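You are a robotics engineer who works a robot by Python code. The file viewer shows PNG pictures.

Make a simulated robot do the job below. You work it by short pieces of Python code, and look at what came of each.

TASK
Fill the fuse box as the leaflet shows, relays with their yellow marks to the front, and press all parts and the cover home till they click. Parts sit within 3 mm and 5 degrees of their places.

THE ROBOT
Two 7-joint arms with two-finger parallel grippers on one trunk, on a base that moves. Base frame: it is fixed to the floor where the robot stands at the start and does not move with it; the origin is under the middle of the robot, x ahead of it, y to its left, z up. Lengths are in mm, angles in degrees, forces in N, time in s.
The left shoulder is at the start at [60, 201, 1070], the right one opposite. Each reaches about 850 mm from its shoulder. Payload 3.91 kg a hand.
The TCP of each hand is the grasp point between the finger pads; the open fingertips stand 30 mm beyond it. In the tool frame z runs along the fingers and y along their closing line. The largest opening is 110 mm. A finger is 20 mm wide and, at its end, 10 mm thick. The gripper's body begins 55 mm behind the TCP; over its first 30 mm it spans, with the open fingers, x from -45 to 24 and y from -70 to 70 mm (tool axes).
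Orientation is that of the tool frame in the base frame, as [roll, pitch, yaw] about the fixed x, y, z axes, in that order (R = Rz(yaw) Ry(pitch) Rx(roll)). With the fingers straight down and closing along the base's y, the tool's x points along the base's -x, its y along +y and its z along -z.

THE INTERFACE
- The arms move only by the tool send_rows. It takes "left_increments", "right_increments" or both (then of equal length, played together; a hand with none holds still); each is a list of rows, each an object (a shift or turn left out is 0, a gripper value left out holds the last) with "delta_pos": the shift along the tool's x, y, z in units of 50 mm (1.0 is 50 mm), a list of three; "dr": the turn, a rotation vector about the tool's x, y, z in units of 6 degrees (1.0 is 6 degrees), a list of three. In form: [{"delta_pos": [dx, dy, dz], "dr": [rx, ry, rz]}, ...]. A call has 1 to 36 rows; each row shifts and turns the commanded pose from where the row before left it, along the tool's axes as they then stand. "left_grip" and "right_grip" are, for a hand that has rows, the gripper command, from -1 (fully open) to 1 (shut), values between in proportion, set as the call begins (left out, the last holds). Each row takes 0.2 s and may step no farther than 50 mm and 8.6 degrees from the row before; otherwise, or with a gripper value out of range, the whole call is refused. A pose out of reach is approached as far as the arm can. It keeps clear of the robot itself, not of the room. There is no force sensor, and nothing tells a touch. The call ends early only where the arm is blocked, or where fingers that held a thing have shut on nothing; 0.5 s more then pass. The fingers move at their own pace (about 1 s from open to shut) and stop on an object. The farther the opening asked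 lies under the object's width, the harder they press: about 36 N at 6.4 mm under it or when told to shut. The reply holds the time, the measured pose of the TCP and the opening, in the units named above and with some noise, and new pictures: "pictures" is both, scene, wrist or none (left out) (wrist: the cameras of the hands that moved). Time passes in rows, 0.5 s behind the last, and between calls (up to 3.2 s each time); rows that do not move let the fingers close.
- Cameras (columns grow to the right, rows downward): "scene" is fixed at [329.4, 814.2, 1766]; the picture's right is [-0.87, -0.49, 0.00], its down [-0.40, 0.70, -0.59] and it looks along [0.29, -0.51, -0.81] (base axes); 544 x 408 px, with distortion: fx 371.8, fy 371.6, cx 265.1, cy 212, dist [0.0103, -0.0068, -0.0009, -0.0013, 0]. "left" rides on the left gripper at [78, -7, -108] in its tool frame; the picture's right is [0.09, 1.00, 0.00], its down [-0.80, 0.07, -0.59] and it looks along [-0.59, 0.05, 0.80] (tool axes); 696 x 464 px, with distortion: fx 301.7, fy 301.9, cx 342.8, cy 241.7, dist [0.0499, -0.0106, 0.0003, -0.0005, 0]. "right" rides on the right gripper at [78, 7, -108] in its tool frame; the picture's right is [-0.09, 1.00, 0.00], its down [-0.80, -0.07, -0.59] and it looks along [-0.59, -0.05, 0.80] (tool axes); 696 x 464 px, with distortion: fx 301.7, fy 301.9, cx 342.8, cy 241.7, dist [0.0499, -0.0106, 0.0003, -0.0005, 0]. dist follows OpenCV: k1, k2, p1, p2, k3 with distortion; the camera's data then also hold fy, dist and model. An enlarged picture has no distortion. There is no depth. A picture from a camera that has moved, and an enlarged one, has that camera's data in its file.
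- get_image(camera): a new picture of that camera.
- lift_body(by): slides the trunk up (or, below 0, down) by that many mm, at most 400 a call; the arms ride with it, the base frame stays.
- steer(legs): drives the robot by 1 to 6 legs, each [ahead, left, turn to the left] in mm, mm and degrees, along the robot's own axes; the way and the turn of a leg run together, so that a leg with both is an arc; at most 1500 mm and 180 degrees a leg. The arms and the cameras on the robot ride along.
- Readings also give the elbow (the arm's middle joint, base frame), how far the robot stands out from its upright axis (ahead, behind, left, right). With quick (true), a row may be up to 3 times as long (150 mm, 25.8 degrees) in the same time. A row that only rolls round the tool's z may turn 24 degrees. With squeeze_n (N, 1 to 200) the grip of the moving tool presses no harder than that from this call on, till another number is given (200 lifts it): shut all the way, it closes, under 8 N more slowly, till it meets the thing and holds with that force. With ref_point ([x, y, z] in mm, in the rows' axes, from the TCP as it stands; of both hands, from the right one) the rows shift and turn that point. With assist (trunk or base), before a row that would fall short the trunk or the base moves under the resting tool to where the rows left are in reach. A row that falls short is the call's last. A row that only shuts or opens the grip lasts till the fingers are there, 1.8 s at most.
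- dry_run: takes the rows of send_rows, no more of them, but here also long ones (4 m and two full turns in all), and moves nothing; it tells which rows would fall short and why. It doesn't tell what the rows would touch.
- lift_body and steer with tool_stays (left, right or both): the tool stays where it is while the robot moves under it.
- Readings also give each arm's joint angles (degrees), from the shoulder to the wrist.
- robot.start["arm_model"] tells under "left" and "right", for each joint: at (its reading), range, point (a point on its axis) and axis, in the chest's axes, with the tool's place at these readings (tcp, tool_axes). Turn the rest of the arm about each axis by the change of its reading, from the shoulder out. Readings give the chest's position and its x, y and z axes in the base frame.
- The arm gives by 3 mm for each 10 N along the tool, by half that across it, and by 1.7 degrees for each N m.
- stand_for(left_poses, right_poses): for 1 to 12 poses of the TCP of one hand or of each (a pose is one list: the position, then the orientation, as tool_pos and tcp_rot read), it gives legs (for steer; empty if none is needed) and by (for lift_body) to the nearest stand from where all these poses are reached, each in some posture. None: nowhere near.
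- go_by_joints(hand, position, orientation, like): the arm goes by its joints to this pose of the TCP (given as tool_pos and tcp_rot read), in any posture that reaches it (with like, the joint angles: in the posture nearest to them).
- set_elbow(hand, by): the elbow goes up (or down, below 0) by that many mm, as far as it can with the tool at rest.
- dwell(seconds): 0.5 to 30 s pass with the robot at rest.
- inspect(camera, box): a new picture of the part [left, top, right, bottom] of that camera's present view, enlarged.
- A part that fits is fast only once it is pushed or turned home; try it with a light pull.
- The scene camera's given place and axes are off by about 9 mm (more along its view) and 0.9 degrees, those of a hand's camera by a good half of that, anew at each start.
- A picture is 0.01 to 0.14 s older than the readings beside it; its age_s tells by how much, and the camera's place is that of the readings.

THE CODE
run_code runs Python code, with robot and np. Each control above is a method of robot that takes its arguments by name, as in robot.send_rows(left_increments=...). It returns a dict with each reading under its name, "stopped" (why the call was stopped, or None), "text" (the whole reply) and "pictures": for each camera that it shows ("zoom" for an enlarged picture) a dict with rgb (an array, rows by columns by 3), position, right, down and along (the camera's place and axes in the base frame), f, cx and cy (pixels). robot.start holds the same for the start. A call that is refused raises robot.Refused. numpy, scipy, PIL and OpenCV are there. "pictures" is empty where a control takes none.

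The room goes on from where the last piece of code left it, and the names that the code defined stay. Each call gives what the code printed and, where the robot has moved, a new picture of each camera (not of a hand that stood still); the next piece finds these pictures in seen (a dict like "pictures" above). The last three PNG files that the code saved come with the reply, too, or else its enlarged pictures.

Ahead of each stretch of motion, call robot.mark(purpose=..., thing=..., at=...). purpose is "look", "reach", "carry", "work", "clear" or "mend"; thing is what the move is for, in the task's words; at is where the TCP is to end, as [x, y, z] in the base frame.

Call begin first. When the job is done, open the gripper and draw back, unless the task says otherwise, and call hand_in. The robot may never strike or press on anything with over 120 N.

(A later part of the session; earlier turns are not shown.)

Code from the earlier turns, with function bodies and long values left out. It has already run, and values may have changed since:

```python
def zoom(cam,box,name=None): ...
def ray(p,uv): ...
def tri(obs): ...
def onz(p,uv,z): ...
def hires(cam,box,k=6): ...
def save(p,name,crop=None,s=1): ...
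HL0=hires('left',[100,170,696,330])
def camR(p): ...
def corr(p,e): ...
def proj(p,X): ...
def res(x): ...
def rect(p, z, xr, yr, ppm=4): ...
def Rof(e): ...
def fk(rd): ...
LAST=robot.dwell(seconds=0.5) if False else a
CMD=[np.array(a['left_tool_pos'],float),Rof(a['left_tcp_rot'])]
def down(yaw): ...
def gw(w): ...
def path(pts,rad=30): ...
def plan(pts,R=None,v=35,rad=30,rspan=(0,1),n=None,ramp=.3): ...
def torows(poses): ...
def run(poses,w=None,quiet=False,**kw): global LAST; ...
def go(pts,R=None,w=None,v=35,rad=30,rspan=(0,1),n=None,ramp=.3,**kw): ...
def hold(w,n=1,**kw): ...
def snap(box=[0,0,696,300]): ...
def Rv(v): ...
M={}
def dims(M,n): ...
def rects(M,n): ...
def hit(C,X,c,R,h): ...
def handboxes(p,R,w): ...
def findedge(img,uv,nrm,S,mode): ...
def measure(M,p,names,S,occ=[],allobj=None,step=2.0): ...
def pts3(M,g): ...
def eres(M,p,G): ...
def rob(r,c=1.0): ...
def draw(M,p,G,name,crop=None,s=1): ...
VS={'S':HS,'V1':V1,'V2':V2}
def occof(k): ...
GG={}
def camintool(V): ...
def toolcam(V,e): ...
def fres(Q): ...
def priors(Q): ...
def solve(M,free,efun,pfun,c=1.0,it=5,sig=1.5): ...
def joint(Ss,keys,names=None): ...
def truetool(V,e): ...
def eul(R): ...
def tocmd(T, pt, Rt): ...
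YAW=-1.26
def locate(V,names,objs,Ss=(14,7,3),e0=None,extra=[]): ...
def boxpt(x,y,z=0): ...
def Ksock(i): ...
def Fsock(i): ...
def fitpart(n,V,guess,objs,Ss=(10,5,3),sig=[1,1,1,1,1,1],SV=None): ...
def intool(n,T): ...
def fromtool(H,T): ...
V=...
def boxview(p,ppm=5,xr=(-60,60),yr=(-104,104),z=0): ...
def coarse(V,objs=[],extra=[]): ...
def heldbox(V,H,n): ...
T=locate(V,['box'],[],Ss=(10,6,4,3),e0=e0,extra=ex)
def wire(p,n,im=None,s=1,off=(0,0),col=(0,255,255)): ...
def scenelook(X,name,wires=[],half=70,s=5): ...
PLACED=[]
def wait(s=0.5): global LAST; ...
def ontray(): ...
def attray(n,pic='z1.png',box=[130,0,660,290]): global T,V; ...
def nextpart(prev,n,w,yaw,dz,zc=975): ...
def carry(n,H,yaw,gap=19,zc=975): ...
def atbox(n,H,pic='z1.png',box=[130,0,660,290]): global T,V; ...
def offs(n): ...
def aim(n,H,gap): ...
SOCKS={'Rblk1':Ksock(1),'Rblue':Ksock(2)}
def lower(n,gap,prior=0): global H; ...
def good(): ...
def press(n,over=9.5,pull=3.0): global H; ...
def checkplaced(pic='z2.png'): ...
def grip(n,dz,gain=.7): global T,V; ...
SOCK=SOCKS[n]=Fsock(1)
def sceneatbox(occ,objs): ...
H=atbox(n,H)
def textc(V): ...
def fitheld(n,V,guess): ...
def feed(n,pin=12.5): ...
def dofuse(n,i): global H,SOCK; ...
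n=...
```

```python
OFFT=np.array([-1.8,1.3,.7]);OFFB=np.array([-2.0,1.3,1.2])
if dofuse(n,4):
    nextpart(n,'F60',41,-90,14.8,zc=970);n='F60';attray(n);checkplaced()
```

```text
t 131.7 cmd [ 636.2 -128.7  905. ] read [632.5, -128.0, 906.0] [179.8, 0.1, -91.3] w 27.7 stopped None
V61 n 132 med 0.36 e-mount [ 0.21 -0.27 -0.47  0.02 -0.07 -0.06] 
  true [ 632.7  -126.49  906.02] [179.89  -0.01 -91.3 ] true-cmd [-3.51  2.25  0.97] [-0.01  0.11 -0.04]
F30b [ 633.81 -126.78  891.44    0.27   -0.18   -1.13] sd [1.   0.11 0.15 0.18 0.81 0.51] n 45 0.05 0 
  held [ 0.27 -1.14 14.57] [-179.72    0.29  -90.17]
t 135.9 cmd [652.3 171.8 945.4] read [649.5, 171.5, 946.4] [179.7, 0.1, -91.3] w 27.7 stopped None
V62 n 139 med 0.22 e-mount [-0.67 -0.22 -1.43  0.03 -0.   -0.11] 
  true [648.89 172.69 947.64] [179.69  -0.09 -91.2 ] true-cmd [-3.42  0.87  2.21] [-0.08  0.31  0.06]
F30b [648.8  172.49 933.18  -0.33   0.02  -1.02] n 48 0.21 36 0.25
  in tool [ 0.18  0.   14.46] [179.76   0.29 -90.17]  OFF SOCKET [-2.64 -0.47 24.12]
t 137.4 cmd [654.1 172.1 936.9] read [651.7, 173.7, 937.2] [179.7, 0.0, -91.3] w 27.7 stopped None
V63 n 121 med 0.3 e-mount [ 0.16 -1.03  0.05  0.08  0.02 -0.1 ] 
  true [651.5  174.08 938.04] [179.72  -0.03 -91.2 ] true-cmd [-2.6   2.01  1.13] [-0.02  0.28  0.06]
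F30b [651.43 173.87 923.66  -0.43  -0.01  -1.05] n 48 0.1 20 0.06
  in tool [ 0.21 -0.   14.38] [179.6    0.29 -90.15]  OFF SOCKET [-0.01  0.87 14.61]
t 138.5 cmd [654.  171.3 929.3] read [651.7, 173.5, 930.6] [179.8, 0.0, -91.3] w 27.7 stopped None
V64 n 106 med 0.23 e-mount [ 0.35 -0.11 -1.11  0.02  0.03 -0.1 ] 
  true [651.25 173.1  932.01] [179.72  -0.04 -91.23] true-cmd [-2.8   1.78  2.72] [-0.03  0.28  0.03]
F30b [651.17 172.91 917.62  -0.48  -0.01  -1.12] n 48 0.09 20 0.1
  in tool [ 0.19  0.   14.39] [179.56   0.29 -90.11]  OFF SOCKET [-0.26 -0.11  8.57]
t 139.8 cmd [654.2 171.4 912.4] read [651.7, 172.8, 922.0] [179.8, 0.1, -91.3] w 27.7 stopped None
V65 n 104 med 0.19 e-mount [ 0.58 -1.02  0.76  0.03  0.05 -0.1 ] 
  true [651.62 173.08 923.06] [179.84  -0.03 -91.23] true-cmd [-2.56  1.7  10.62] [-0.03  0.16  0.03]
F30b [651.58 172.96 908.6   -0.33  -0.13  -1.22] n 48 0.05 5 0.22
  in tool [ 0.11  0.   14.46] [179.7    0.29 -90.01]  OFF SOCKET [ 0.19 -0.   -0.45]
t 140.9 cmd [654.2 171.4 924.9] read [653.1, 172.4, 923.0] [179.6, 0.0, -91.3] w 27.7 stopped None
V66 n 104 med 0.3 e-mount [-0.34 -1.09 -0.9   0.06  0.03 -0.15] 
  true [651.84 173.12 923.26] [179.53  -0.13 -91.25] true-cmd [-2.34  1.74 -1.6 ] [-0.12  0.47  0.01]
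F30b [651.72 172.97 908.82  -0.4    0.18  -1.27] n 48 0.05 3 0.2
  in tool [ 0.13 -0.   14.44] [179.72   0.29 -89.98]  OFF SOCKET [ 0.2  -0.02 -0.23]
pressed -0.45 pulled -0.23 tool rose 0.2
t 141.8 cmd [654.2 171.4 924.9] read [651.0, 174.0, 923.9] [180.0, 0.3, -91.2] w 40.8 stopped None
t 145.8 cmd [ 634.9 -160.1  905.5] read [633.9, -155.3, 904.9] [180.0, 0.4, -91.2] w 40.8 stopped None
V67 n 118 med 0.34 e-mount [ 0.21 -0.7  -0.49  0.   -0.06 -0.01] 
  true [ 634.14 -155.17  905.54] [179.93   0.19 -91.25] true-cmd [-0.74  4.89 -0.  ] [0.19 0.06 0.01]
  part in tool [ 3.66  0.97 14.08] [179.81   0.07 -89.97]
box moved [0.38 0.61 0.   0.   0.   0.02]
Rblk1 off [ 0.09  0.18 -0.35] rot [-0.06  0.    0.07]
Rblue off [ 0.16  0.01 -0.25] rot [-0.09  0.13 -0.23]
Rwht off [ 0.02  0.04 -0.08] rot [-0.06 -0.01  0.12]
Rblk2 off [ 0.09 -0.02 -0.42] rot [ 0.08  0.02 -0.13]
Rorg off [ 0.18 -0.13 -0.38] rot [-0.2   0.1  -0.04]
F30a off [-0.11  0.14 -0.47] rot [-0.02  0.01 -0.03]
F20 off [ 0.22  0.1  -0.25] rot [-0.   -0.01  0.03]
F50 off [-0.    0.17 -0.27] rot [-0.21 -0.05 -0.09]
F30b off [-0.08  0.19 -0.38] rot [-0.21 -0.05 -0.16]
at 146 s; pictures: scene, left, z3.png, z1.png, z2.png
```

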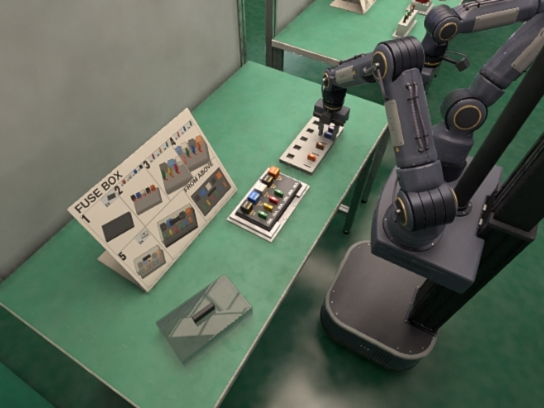

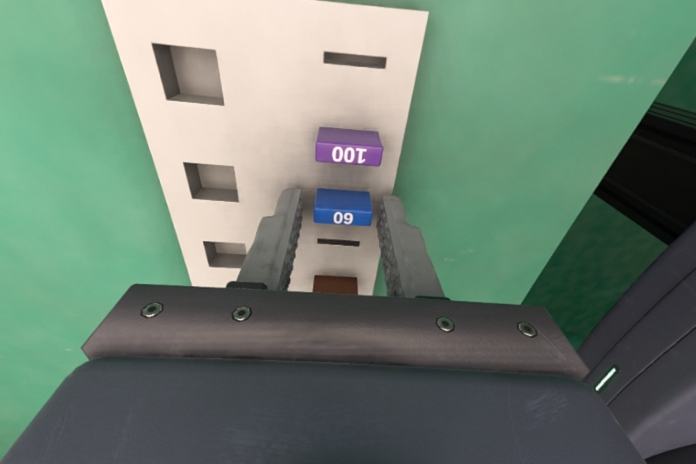

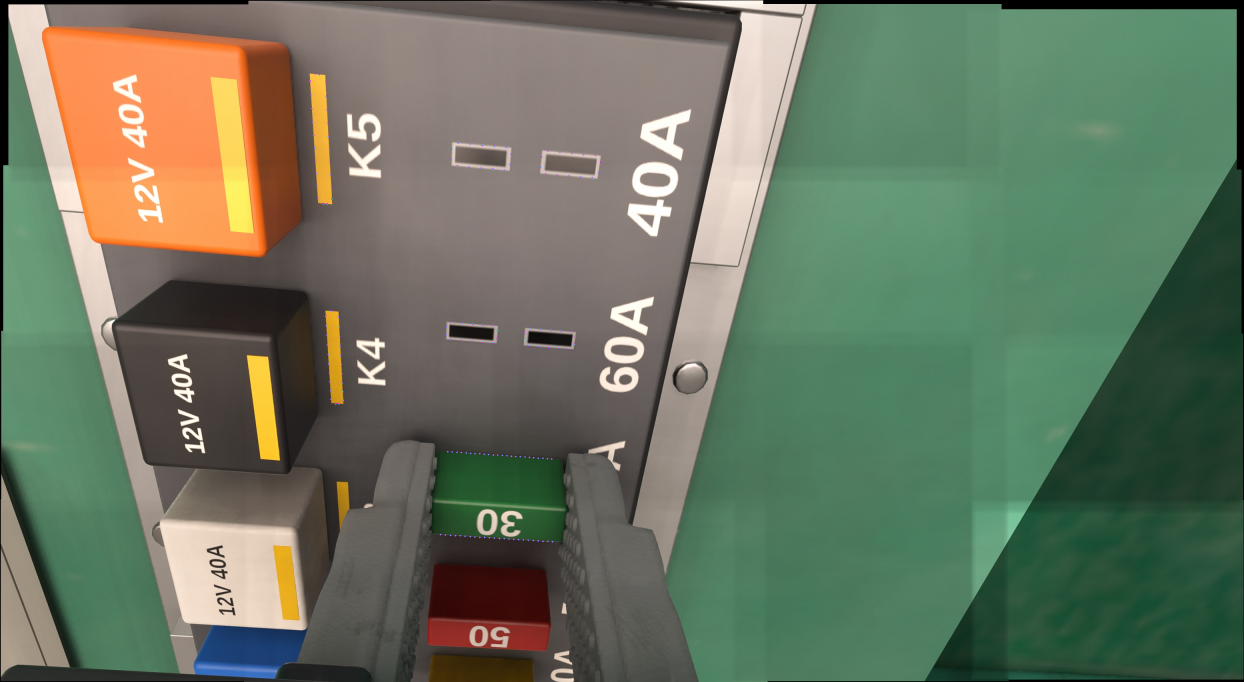

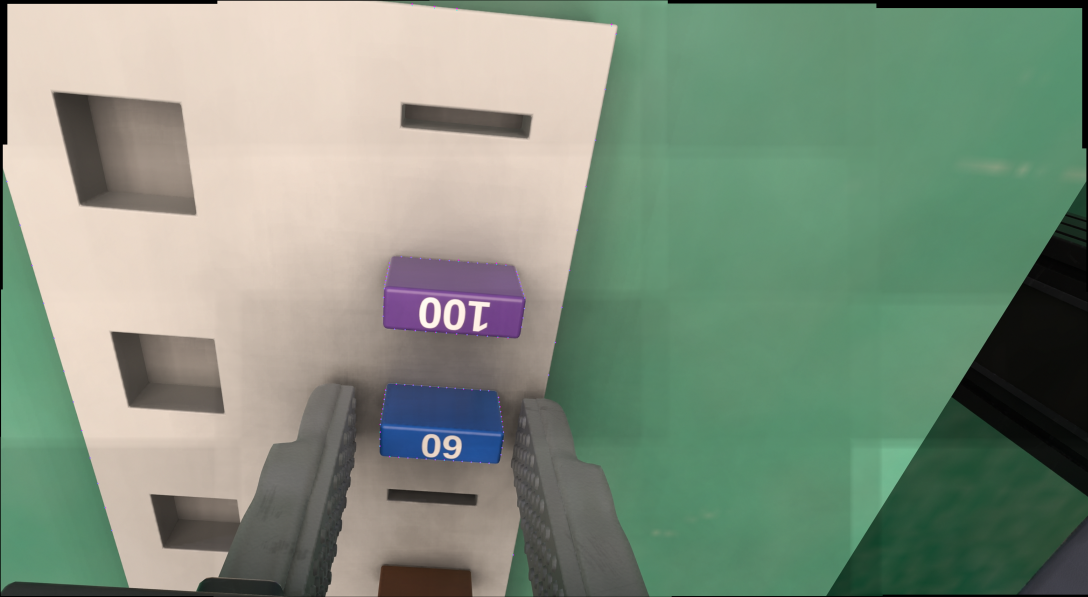

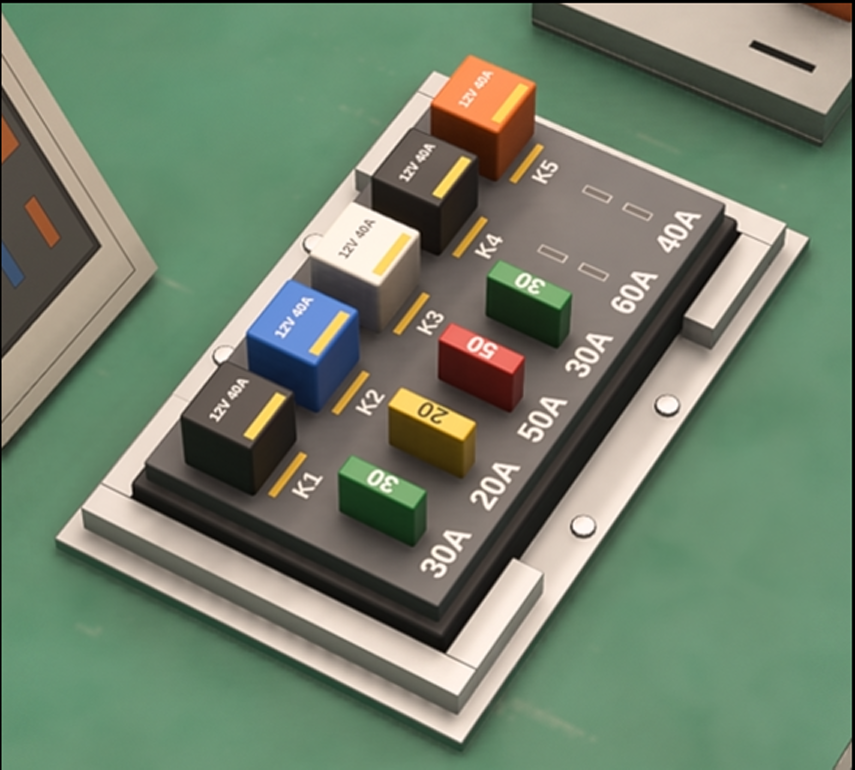

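```python
print(LAST['robot x, y, heading'],LAST['chest position'],LAST['left_joint angles'])
def dofuse(n,i):
    global H,SOCK,OFFB
    ok,H=grip(n,14.8,gain=.95);SOCK=SOCKS[n]=Fsock(i)
    if not ok: return False
    OFFB=T[0]-CMD[0];OFFB[2]=1.0
    carry(n,H,-90,gap=23,zc=972);H=atbox(n,H)
    OFFB[:2]=(T[0]-CMD[0])[:2]+[.5,.1]
    return good() and np.linalg.norm(offs(n)[:2])<5.5 and feed(n)
ok=dofuse(n,5);print(ok)
```

```text
[202.1, -42.2, -0.2] [206.4, -39.8, 1071.4] [-50.4, 60.3, -16.2, 82.8, -1.7, 51.4, 130.5]
t 146.5 cmd [ 633.9 -163.5  905.5] read [632.9, -160.8, 903.5] [179.9, 0.4, -91.2] w 28.1 stopped None
V68 n 87 med 0.48 e-mount [-0.13 -0.23  0.18 -0.1  -0.09 -0.1 ] 
  true [ 632.62 -159.79  904.64] [179.94   0.44 -91.3 ] true-cmd [-1.25  3.68 -0.91] [ 0.44  0.05 -0.04]
F60 [ 633.09 -158.66  891.44    0.54   -0.05   -1.25] sd [1.   0.12 0.15 0.18 0.8  0.51] n 48 0.04 0 
  held [-1.03 -0.45 13.21] [-179.9     0.1   -90.06]
t 150.8 cmd [651.5 136.1 944.3] read [649.2, 137.2, 943.0] [179.9, 0.2, -91.2] w 28.0 stopped None
V69 n 75 med 0.24 e-mount [ 1.67 -0.49 -0.17  0.02  0.02  0.03] 
  true [648.84 137.25 944.05] [179.83   0.07 -91.16] true-cmd [-2.68  1.11 -0.2 ] [0.07 0.17 0.1 ]
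F60 [648.82 138.51 930.8   -0.54   0.06  -1.1 ] n 48 0.21 38 0.3
  in tool [-1.24  0.   13.26] [179.39   0.11 -90.06]  OFF SOCKET [-1.95 -2.55 21.75]
t 152.0 cmd [653.2 138.4 936.8] read [651.3, 139.9, 937.1] [179.9, 0.2, -91.2] w 28.0 stopped None
V70 n 79 med 0.26 e-mount [ 0.73  0.85 -0.11  0.01  0.03 -0.05] 
  true [650.99 139.93 937.21] [179.82   0.06 -91.25] true-cmd [-2.19  1.56  0.43] [-0.36  0.18  0.02]
F60 [650.97 141.2  923.97  -0.7    0.08  -1.2 ] n 48 0.09 38 0.11
  in tool [-1.26  0.   13.24] [179.24   0.11 -90.05]  OFF SOCKET [ 0.2   0.09 14.92]
t 153.3 cmd [653.  138.  928.8] read [650.0, 139.1, 929.1] [-179.9, 0.7, -91.3] w 28.0 stopped None
V71 n 58 med 0.13 e-mount [ 1.39 -0.98 -0.5   0.02  0.05 -0.04] 
  true [650.47 139.21 931.21] [179.95   0.66 -91.21] true-cmd [-2.52  1.23  2.42] [-0.33  0.04  0.05]
F60 [650.49 140.73 917.84  -0.15  -0.06  -1.19] n 48 0.11 38 0.24
  in tool [-1.36  0.   13.39] [179.19   0.11 -90.02]  OFF SOCKET [-0.23 -0.17  8.79]
True
at 153 s; pictures: scene, left, z1.png
```

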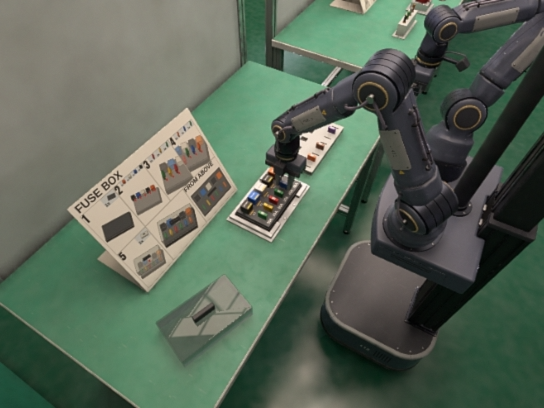

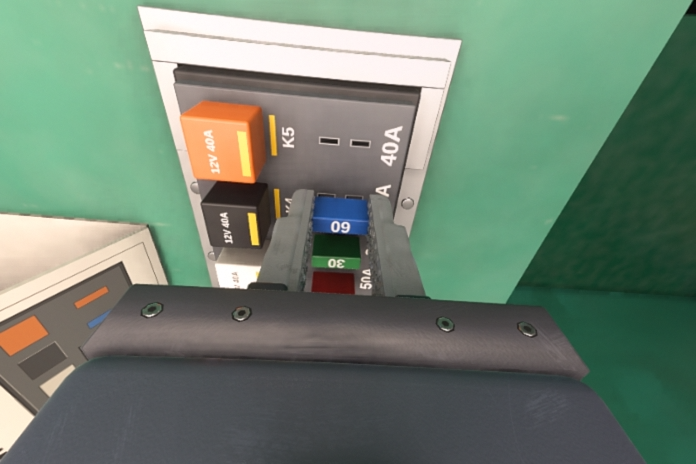

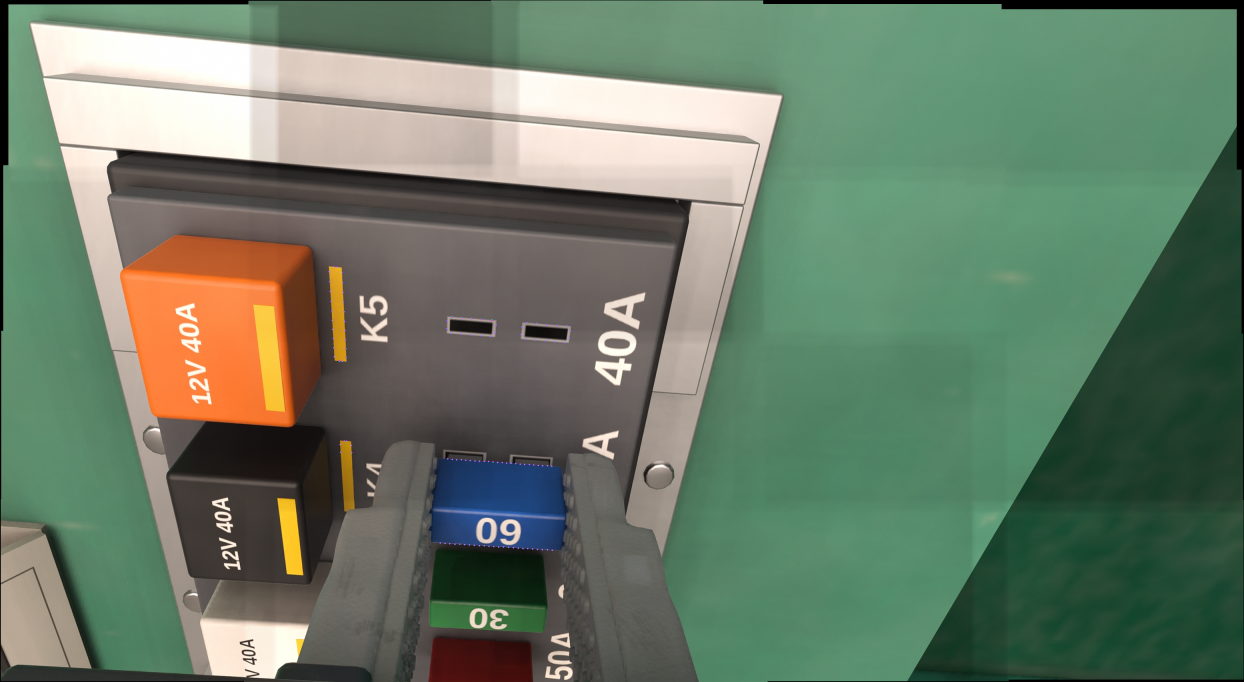

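```python
def atbox(n,H,pic='z1.png',box=[130,0,660,290]):
    global V,T
    V=snap(box);ex=heldbox(V,H,n);objs=list(PLACED)
    T=locate(V,['box']+objs,objs,Ss=(14,8,4,3),e0=coarse(V,objs,ex),extra=ex)
    G,_=fitheld(n,V,fromtool(H,T))
    H2=intool(n,T);print('  in tool',H2[0].round(2),eul(H2[1]),' OFF SOCKET',offs(n).round(2))
    if pic: draw(M,corr(V,M['e'+V['k']]),GG[V['k']]+G,pic,s=.4)
    return H2
def good(): return np.median(abs(eres(M,corr(V,M['e'+V['k']]),GG[V['k']])))<1.1
OFFT=np.array([-1.8,2.0,.3])
if press(n):
    nextpart(n,'F40',42,-90,14.8,zc=966);n='F40';attray(n);checkplaced()
```

```text
t 154.7 cmd [653.1 138.1 911.4] read [651.0, 138.7, 920.1] [-179.9, 0.8, -91.3] w 28.0 stopped None
V72 n 206 med 0.78 e-mount [-0.59 -0.27 -0.32 -0.01  0.09 -0.01] 
  true [650.58 139.09 922.05] [179.96   0.76 -91.19] true-cmd [-2.52  1.02 10.61] [-0.23  0.02  0.07]
F60 [650.61 140.77 908.5   -0.13  -0.08  -1.11] n 47 0.12 38 0.26
  in tool [-1.5   0.   13.57] [179.11   0.12 -90.08]  OFF SOCKET [-0.11 -0.12 -0.56]
t 155.9 cmd [653.1 138.1 923.8] read [651.1, 138.2, 923.2] [179.9, 0.8, -91.2] w 28.0 stopped None
V73 n 210 med 0.88 e-mount [ 1.1  -0.87  0.34 -0.16 -0.08 -0.03] 
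  true [650.6  138.87 922.17] [179.84   0.89 -91.25] true-cmd [-2.51  0.8  -1.68] [-0.09  0.14  0.01]
F60 [650.6  140.34 908.97   0.12   0.04  -1.16] n 48 0.14 38 0.39
  in tool [-1.26 -0.   13.22] [179.22   0.11 -90.1 ]  OFF SOCKET [-0.16 -0.46 -0.08]
pressed -0.56 pulled -0.08 tool rose 0.12
t 156.8 cmd [653.1 138.1 923.8] read [651.5, 140.1, 925.8] [179.9, 0.8, -91.2] w 41.8 stopped None
t 158.9 cmd [637.8 -32.8 905.9] read [637.1, -30.9, 905.0] [179.8, 0.0, -91.2] w 41.8 stopped None
V74 n 132 med 0.29 e-mount [-0.55  0.17 -0.79  0.02  0.04 -0.03] 
  true [638.08 -30.8  906.74] [179.74  -0.02 -91.18] true-cmd [0.32 2.   0.79] [-0.02  0.26  0.08]
  part in tool [ 0.04  2.04 15.3 ] [-179.98    0.26  -89.97]
box moved [0.29 0.63 0.   0.   0.   0.01]
Rblk1 off [ 0.09  0.18 -0.35] rot [-0.06  0.01  0.07]
Rblue off [ 0.16  0.01 -0.25] rot [-0.08  0.13 -0.24]
Rwht off [ 0.02  0.03 -0.07] rot [-0.06  0.    0.14]
Rblk2 off [ 0.1  -0.03 -0.41] rot [ 0.08  0.02 -0.14]
Rorg off [ 0.19 -0.14 -0.38] rot [-0.2   0.1  -0.06]
F30a off [-0.11  0.14 -0.47] rot [-0.02  0.01 -0.03]
F20 off [ 0.21  0.1  -0.25] rot [ 0.   -0.01  0.03]
F50 off [-0.01  0.17 -0.27] rot [-0.22 -0.05 -0.1 ]
F30b off [-0.06  0.15 -0.32] rot [-0.18 -0.04 -0.14]
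F60 off [-0.04 -0.09 -0.66] rot [-0.08 -0.02  0.07]
at 159 s; pictures: scene, left, z3.png, z1.png, z2.png
```

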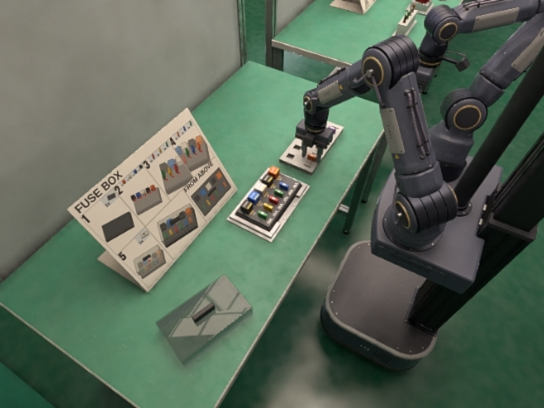

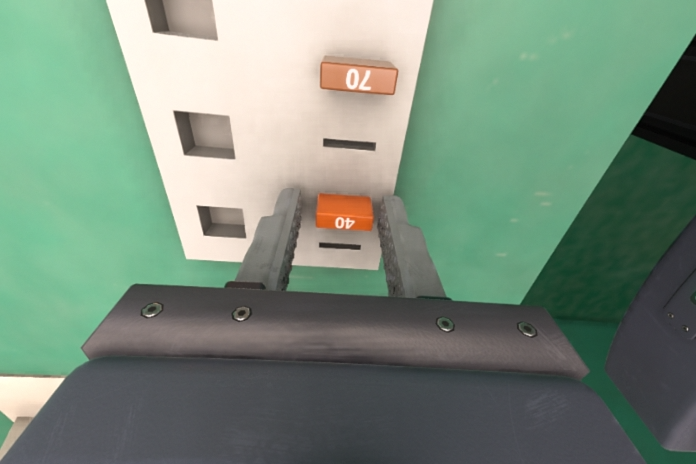

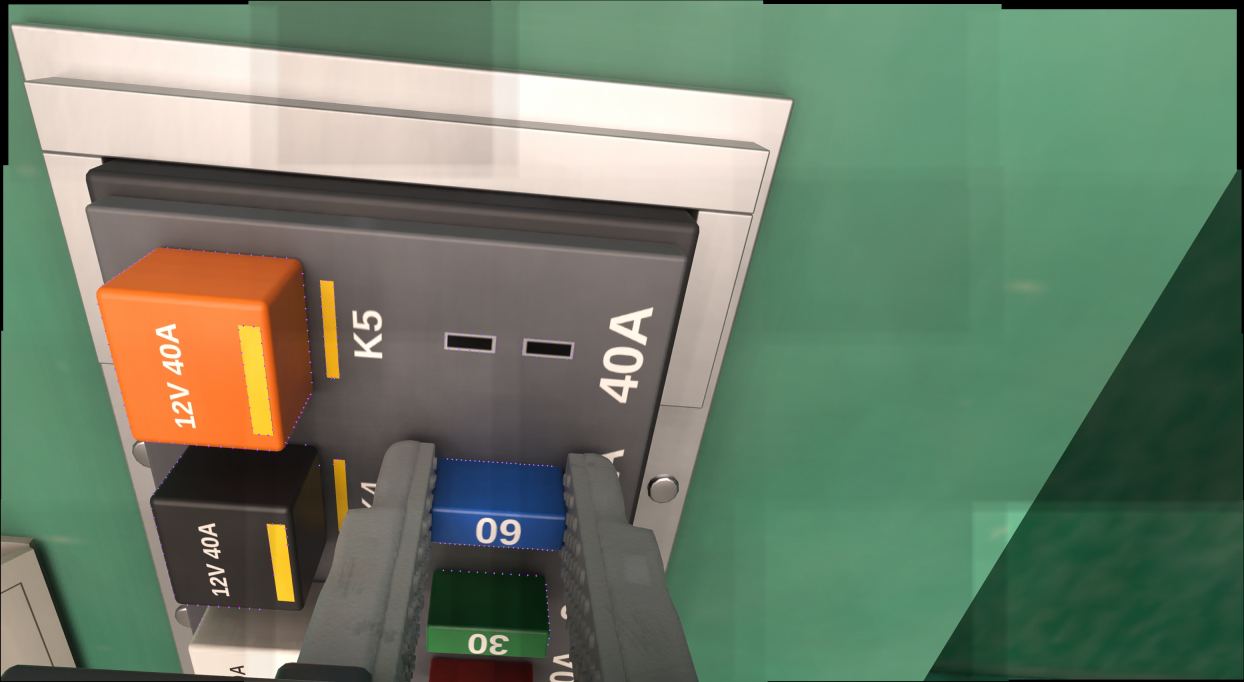

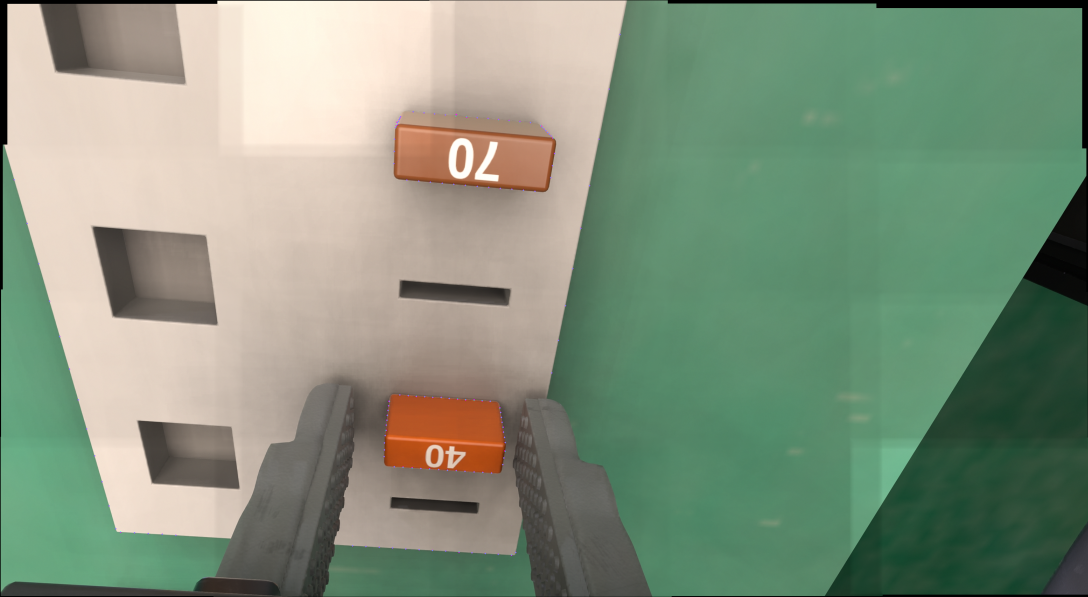

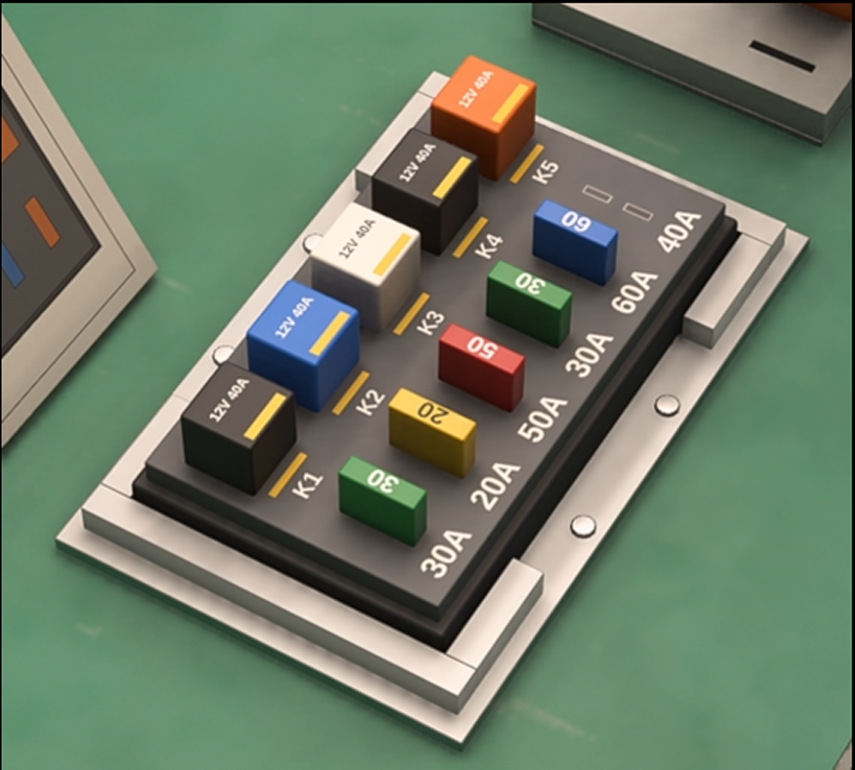

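```python
ok,H=grip(n,14.8,gain=.9);SOCK=SOCKS[n]=Fsock(6);OFFB=np.array([-2.0,1.3,1.0])
if ok:
    carry(n,H,-90,gap=23,zc=970);H=atbox(n,H)
    SV=scenelook(M[n][:3]-[0,0,20],'z2.png',[n],s=4)
```

```text
t 159.9 cmd [635.9 -32.8 905.9] read [635.0, -32.5, 905.4] [179.7, 0.1, -91.2] w 28.0 stopped None
V75 n 84 med 0.21 e-mount [ 1.01  0.38 -0.79 -0.04 -0.05 -0.11] 
  true [636.   -30.97 906.83] [179.65   0.01 -91.21] true-cmd [0.14 1.83 0.88] [0.01 0.35 0.05]
F40 [635.97 -30.28 891.46   0.19   0.05  -1.27] sd [1.   0.12 0.15 0.18 0.81 0.5 ] n 48 0.03 0 
  held [-0.69 -0.06 15.38] [-179.82    0.3   -89.94]
t 162.1 cmd [652.  106.9 946.4] read [650.1, 108.8, 947.1] [179.7, 0.0, -91.2] w 28.0 stopped None
V76 n 180 med 0.4 e-mount [-0.24 -1.04 -1.47  0.04  0.16 -0.07] 
  true [650.12 108.41 946.98] [179.53  -0.02 -91.17] true-cmd [-1.85  1.55  0.55] [-0.01  0.48  0.09]
F40 [650.01 109.1  931.83  -0.48   0.17  -1.25] n 48 0.14 38 0.16
  in tool [-0.7   0.   15.15] [179.54   0.31 -89.91]  OFF SOCKET [-0.11  0.07 22.78]
at 162 s; pictures: scene, left, z1.png, z2.png
```

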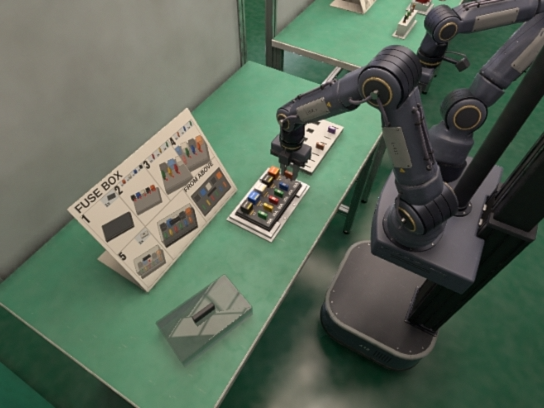

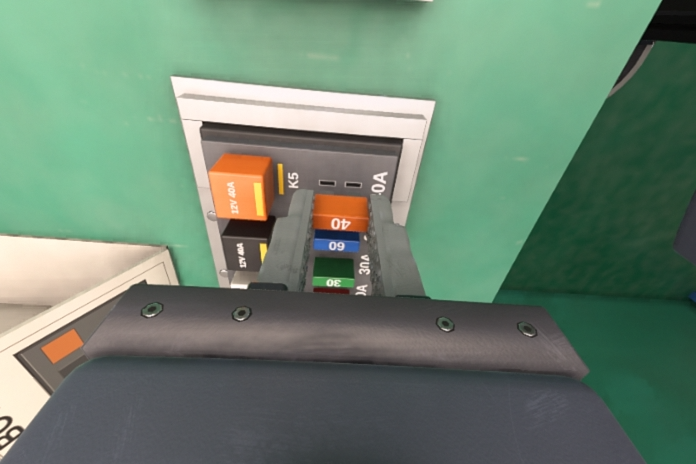

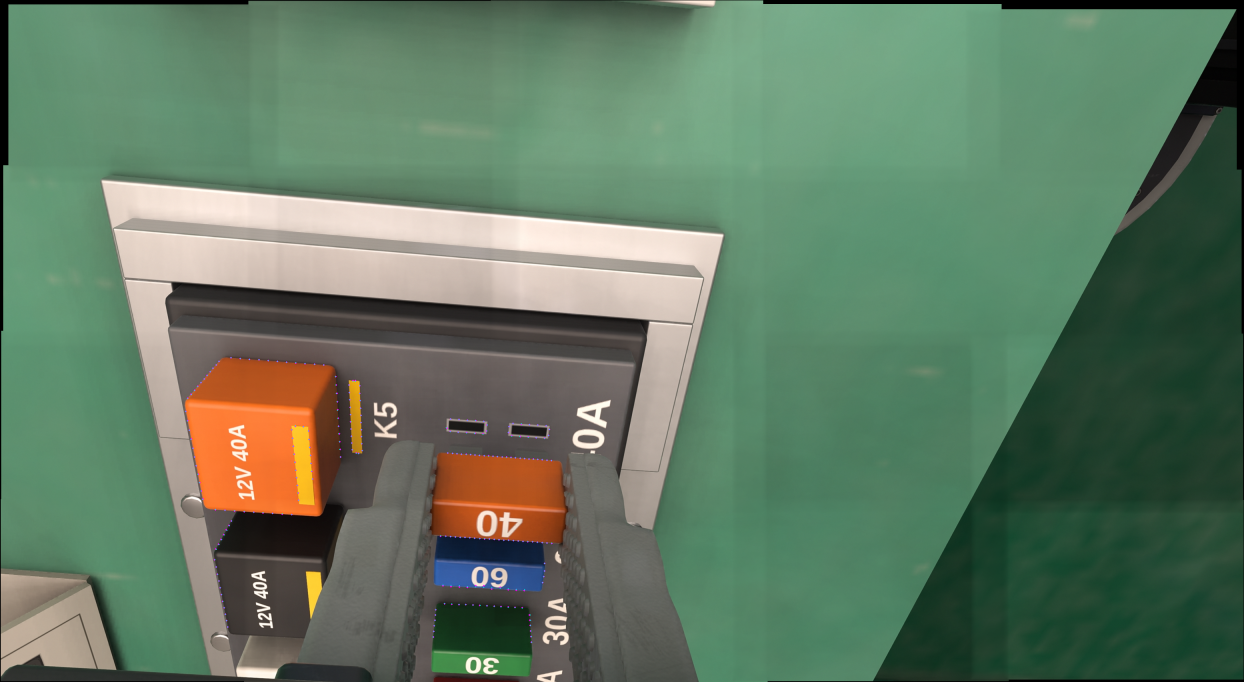

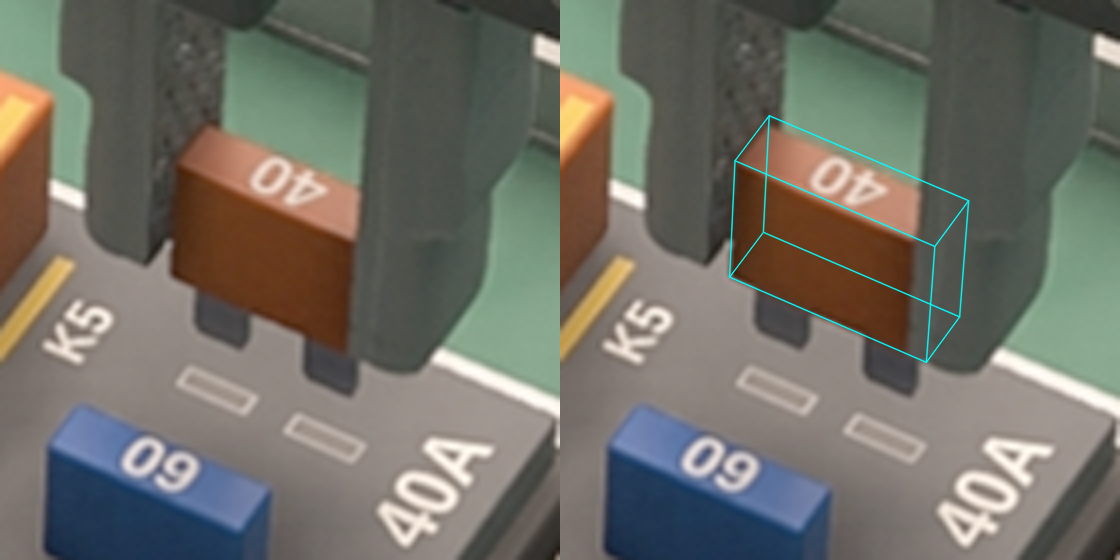

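```python
OFFB=np.array([-1.7,1.5,1.0])
ok=feed(n) and press(n);print(ok)
HC=hires('scene',[145,265,265,370]);HCc=corr(HC,M['eS']);HL0c=corr(HL0,M['mount'])
save((255*(HC['rgb']/255.)**.7).astype(np.uint8),'z1.png',s=2)
save((255*(HL0['rgb']/255.)**.7).astype(np.uint8),'z2.png',(2500,300,3480,940),1.5)
```

```text
t 163.4 cmd [652.  106.6 938.4] read [650.1, 108.8, 937.0] [-179.9, 0.3, -91.2] w 28.0 stopped None
V77 n 160 med 0.48 e-mount [-0.68 -0.13 -0.6  -0.01  0.13 -0.  ] 
  true [649.78 108.46 938.6 ] [179.98   0.29 -91.12] true-cmd [-2.23  1.87  0.23] [-0.09  0.02  0.14]
F40 [649.78 109.17 923.58  -0.2   -0.28  -1.22] n 48 0.06 38 0.15
  in tool [-0.63 -0.   15.03] [179.51   0.31 -89.9 ]  OFF SOCKET [-0.15  0.24 14.53]
t 164.7 cmd [652.1 106.4 930.8] read [650.5, 106.3, 931.4] [-179.9, 0.4, -91.2] w 28.0 stopped None
V78 n 128 med 0.42 e-mount [ 0.38  0.19 -1.07  0.08  0.1  -0.11] 
  true [650.26 107.81 932.52] [179.99   0.33 -90.97] true-cmd [-1.82  1.4   1.75] [-0.06 -0.    0.29]
F40 [650.27 108.5  917.53  -0.12  -0.3   -1.08] n 48 0.1 38 0.24
  in tool [-0.6  -0.   14.99] [179.55   0.31 -89.89]  OFF SOCKET [ 0.34 -0.4   8.47]
t 166.0 cmd [651.9 106.6 913. ] read [649.5, 108.3, 921.6] [-179.7, 0.4, -91.1] w 28.0 stopped None
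V79 n 112 med 0.51 e-mount [ 0.25  0.15 -0.83  0.07  0.08 -0.15] 
  true [650.13 108.   923.54] [-179.9     0.15  -91.08] true-cmd [-1.78  1.39 10.49] [-0.24 -0.11  0.18]
F40 [650.17 108.75 908.41  -0.4   -0.41  -1.23] n 48 0.06 38 0.17
  in tool [-0.72  0.   15.13] [179.45   0.31 -89.85]  OFF SOCKET [ 0.28 -0.25 -0.64]
t 167.3 cmd [651.9 106.6 925.3] read [650.7, 108.4, 924.3] [-180.0, 0.3, -91.3] w 28.0 stopped None
V80 n 126 med 0.47 e-mount [-0.67 -0.41  1.81  0.03  0.1  -0.15] 
  true [650.23 107.93 923.6 ] [-180.      0.22  -91.11] true-cmd [-1.68  1.32 -1.74] [-0.17 -0.01  0.15]
F40 [650.25 108.42 908.88  -0.17  -0.31  -1.28] n 48 0.1 38 0.31
  in tool [-0.44 -0.01 14.72] [179.62   0.31 -89.83]  OFF SOCKET [ 0.32 -0.5  -0.17]
pressed -0.64 pulled -0.17 tool rose 0.06
True
at 167 s; pictures: scene, left, z3.png, z1.png, z2.png
```

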